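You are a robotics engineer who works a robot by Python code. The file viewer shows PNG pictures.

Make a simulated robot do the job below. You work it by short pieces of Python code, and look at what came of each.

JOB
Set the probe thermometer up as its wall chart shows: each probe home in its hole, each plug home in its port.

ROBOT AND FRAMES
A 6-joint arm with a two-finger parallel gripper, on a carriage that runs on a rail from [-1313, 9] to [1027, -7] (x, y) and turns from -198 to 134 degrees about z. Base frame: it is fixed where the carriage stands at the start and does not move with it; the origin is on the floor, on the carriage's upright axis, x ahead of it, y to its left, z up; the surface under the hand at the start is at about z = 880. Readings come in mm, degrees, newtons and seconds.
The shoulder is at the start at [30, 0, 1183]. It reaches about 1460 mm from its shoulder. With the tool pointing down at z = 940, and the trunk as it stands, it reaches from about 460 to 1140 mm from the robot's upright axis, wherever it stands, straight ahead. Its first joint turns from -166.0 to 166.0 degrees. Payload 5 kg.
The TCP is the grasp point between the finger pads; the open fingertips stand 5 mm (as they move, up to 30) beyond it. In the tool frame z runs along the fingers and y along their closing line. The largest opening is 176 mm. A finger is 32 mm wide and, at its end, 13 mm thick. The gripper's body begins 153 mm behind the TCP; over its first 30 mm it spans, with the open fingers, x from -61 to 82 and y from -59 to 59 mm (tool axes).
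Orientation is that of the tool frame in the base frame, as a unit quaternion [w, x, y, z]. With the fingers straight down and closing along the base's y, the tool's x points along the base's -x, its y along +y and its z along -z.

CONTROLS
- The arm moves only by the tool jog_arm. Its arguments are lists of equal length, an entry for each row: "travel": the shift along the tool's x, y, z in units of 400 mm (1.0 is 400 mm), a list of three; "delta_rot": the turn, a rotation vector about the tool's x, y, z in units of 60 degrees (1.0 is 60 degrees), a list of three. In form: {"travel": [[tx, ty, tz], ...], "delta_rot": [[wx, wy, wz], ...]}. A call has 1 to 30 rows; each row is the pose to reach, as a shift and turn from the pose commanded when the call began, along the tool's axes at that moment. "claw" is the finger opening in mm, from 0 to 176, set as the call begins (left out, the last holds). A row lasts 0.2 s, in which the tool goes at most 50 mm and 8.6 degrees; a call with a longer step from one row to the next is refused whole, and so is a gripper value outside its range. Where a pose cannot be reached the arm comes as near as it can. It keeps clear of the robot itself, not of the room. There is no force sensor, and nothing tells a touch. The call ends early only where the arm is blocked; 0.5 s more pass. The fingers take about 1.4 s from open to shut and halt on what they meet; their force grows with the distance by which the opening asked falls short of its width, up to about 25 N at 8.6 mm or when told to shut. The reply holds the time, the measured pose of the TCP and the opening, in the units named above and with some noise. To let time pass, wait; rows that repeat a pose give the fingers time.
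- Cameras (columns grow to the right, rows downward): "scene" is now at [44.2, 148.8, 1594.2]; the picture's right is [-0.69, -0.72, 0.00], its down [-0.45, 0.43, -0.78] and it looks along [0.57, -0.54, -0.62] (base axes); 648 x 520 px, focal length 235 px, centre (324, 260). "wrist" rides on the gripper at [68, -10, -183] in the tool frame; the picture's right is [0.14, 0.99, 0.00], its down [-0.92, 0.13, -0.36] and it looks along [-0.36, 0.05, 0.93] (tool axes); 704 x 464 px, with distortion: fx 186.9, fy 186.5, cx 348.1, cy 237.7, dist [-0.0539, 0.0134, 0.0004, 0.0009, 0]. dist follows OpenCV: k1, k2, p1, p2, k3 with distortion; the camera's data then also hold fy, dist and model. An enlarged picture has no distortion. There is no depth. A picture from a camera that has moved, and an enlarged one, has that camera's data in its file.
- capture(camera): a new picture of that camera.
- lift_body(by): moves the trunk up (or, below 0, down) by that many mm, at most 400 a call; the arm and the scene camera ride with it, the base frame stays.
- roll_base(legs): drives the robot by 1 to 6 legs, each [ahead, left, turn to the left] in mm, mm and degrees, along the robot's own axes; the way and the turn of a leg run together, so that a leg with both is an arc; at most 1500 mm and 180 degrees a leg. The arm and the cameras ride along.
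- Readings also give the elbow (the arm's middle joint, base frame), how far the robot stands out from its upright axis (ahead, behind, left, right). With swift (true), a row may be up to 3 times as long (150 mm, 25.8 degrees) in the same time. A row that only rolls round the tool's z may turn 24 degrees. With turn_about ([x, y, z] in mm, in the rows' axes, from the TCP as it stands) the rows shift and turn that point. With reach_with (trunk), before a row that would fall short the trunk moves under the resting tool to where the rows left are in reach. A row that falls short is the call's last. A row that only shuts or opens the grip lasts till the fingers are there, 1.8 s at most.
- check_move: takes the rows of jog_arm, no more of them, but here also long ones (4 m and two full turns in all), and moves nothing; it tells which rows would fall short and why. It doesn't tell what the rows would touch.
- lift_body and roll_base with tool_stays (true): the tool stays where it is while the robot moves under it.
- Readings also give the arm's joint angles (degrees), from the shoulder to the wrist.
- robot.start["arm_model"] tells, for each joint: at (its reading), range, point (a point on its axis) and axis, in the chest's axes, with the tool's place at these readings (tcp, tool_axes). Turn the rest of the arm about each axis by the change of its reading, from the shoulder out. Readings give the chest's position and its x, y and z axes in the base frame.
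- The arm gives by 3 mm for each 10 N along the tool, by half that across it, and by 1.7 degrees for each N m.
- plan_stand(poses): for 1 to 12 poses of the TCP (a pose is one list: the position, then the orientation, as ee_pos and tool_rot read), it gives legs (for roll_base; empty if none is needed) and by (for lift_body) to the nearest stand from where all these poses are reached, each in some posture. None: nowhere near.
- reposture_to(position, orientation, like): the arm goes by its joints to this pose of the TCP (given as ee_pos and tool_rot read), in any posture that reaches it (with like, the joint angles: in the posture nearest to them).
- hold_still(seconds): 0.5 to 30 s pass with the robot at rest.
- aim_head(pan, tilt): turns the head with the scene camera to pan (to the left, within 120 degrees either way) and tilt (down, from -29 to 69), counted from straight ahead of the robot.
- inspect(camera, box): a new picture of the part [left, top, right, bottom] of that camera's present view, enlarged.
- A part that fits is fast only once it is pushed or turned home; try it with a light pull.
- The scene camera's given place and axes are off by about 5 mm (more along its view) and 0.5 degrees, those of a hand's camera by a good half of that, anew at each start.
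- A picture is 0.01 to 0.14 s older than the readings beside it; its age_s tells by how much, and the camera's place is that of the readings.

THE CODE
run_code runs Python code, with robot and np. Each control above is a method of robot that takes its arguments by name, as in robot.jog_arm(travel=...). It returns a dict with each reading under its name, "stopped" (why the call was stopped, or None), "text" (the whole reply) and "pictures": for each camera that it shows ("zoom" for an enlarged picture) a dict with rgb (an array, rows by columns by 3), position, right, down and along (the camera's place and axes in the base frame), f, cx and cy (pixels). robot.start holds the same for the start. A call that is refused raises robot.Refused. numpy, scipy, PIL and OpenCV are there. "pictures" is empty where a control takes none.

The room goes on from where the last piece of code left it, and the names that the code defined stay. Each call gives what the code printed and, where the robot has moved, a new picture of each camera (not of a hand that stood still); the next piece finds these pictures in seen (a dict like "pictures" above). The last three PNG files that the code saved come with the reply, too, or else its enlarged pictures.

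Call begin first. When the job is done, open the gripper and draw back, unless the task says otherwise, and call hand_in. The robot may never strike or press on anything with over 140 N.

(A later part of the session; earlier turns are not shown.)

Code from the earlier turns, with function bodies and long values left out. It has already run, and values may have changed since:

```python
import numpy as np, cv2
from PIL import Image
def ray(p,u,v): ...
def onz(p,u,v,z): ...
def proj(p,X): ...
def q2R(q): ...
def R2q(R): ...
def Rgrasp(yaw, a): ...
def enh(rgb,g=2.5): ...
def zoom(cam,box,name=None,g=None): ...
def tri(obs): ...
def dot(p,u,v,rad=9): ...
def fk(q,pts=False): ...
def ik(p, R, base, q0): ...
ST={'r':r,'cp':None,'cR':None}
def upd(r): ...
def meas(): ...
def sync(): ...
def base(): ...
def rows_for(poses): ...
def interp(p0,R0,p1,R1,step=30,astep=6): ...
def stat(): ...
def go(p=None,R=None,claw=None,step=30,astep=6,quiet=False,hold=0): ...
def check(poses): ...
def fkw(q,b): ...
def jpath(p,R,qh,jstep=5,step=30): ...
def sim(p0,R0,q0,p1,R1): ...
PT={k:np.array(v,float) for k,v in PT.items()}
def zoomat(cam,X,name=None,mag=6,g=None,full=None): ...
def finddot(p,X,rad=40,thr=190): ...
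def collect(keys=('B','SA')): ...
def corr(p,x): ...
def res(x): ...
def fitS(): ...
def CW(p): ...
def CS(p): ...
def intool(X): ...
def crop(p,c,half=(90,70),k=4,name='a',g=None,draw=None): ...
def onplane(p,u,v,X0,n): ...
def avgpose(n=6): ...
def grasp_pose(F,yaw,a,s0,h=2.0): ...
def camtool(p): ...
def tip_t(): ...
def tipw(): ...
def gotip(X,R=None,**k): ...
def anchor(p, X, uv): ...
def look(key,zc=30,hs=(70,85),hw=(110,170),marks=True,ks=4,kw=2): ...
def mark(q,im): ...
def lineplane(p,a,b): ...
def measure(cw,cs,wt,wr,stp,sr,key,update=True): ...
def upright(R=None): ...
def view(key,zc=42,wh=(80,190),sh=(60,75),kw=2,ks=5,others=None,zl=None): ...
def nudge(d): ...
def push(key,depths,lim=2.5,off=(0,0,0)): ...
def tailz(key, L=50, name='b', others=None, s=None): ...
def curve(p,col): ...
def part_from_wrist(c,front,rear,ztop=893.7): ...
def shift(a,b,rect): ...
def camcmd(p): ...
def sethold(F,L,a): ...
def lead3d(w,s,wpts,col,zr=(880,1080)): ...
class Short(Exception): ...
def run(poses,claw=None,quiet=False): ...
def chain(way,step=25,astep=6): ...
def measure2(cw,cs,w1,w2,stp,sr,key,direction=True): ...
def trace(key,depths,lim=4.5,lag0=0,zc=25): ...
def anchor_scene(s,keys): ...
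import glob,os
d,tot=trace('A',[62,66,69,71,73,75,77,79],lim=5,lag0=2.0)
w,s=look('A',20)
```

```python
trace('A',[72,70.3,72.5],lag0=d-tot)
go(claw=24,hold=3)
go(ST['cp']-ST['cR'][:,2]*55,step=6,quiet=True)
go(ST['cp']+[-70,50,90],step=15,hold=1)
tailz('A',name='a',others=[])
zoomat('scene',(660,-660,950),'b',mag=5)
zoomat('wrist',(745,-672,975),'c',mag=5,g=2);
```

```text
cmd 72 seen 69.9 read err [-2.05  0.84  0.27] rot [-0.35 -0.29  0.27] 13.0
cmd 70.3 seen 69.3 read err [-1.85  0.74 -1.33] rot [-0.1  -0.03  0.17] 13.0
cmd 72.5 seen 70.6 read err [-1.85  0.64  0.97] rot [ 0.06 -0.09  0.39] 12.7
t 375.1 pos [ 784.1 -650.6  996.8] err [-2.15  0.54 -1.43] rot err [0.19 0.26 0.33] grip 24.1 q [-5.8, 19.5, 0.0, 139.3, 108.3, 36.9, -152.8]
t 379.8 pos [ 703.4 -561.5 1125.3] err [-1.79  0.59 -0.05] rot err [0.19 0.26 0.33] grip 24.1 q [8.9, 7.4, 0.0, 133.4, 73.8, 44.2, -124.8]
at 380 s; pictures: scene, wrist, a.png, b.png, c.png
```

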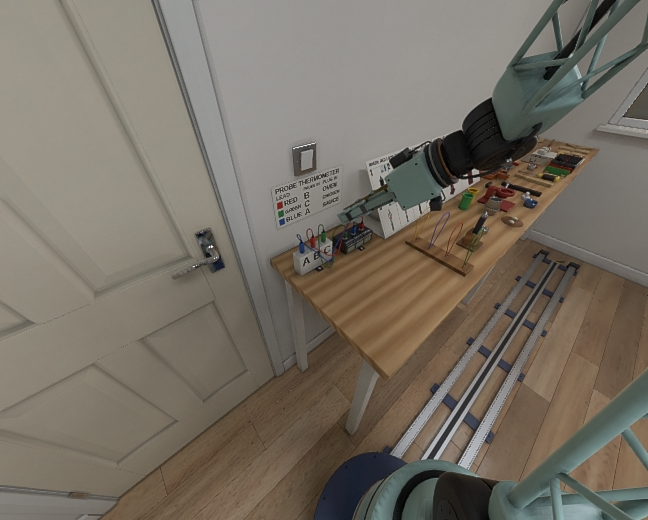

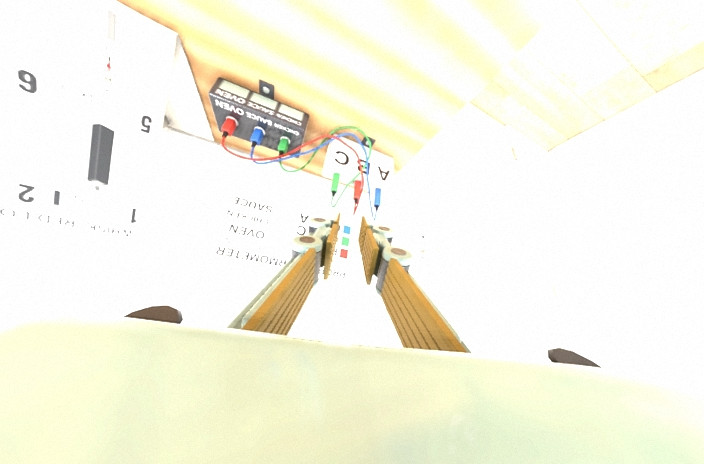

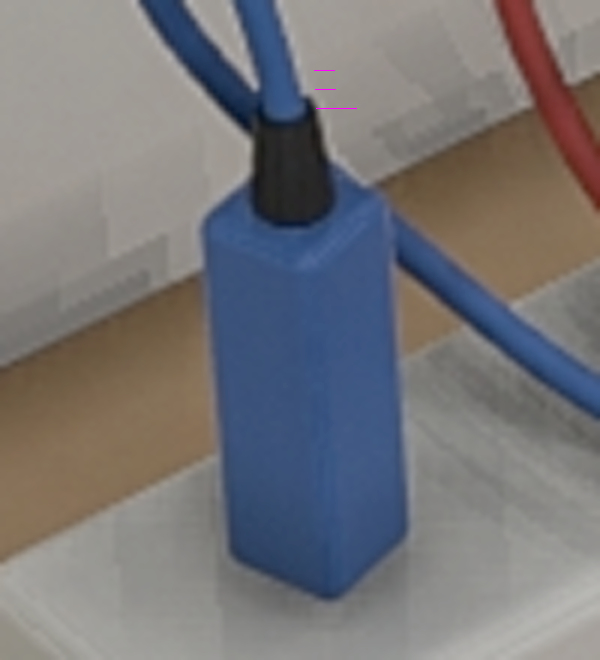

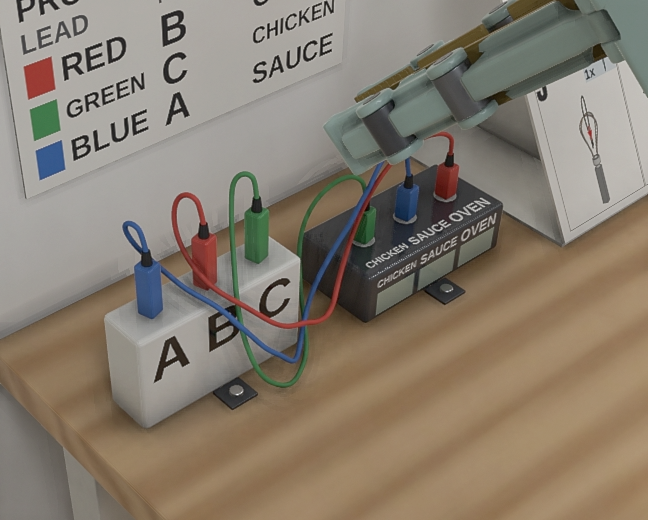

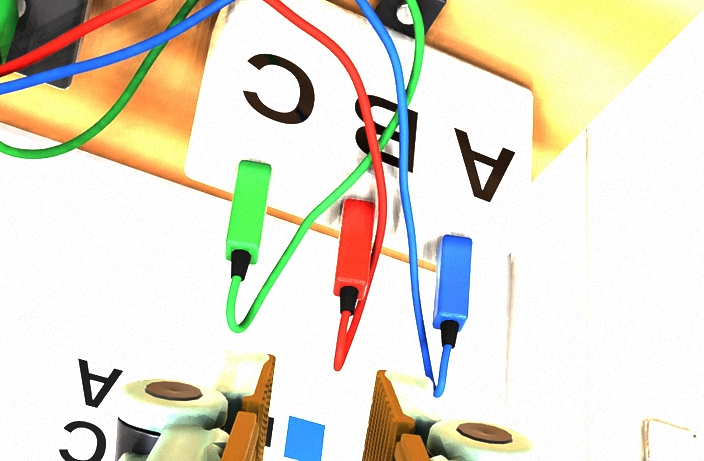

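```python
way=[((640,-500,1200),Rgrasp(100,-10))]
check(chain(way,40,8))
go(*way[0],claw=120,step=20,astep=4,hold=1)
upd(robot.hold_still(seconds=5))
tiles=[]
for k,L in [('A',50),('B',50),('C',50),('CH',38),('SA',38),('OV',38)]:
    tailz(k,L=L,name='t',others=[]); tiles.append(np.array(Image.open('t.png').resize((400,440))))
Image.fromarray(np.vstack([np.hstack(tiles[:3]),np.hstack(tiles[3:])])).save('a.png'); os.remove('t.png')
zoomat('scene',(670,-700,1010),'b',mag=4)
zoomat('scene',(450,-480,930),'c',mag=2.5);
```

```text
every row is in reach
t 382.3 pos [ 637.8 -501.2 1199.7] err [-2.2 -1.2 -0.3] rot err [0.38 0.12 0.25] grip 120.5 q [-0.1, 5.4, 0.0, 110.3, 8.7, 58.4, -55.0]
at 387 s; pictures: scene, wrist, a.png, b.png, c.png
```

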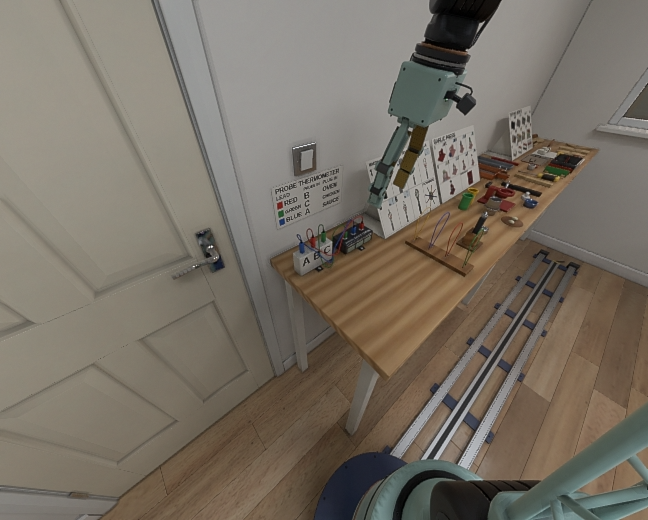

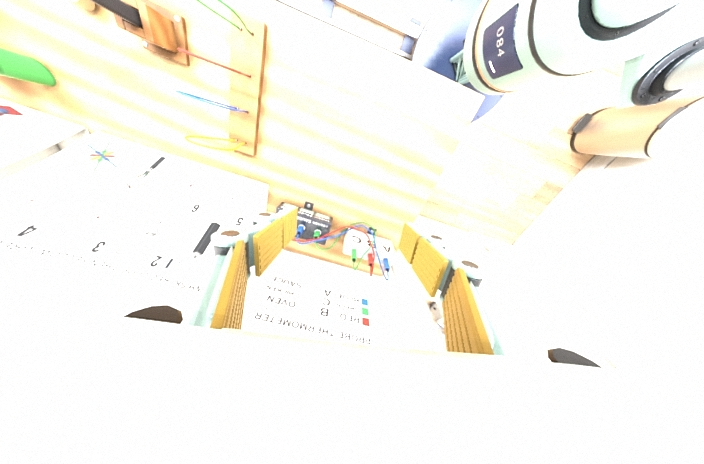

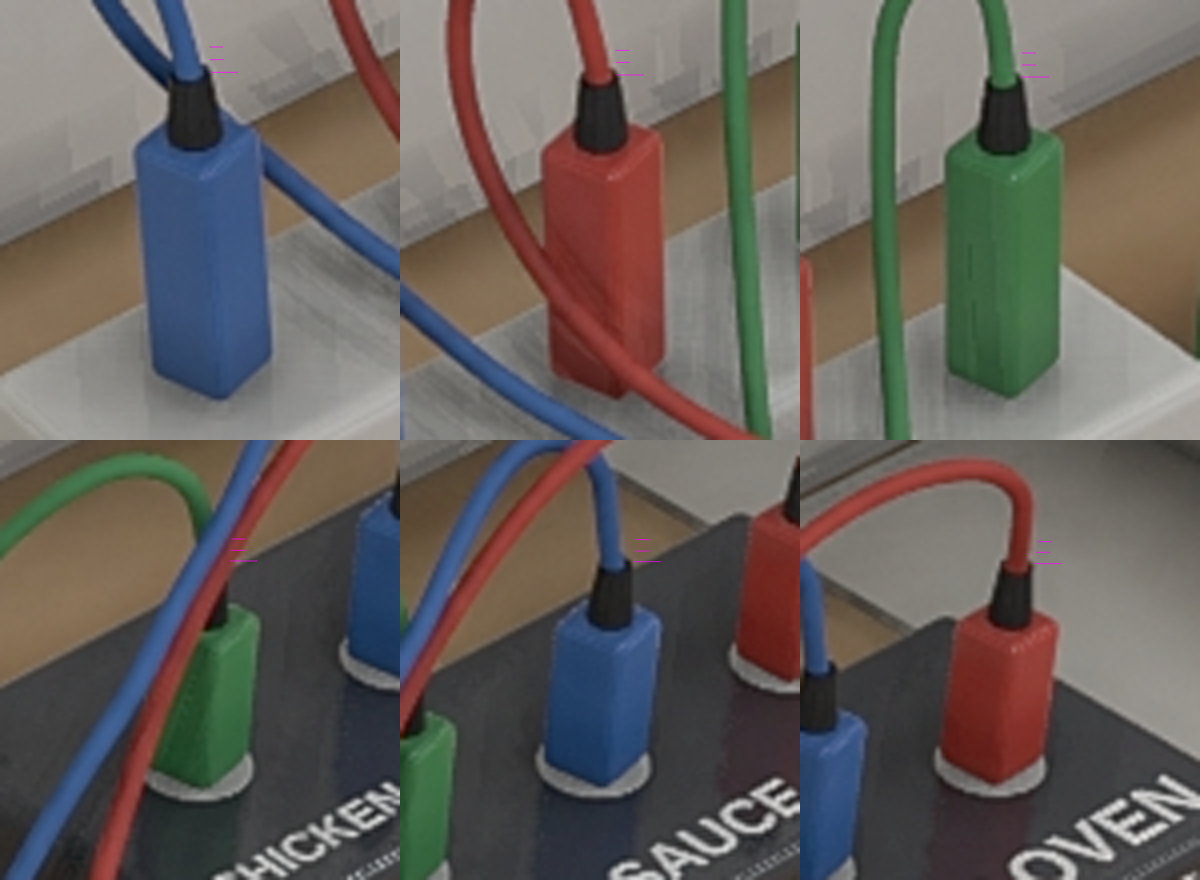

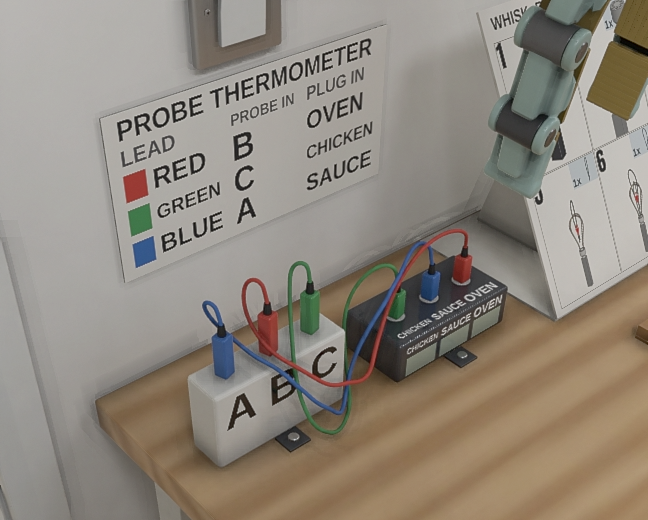

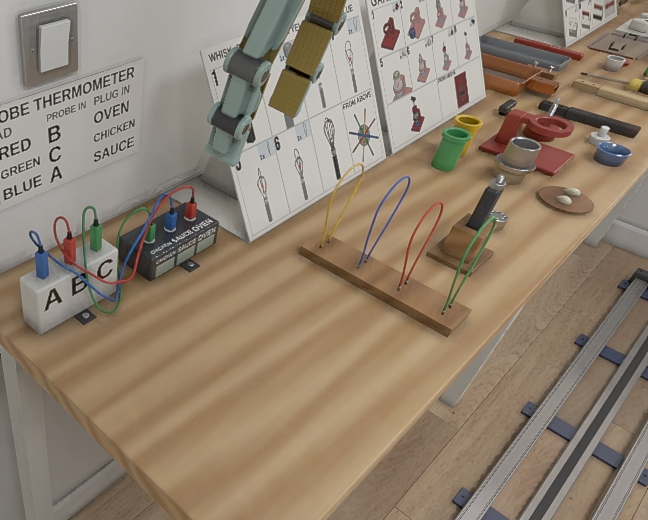

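Request:
hand_in()

```text
Handed in.
```

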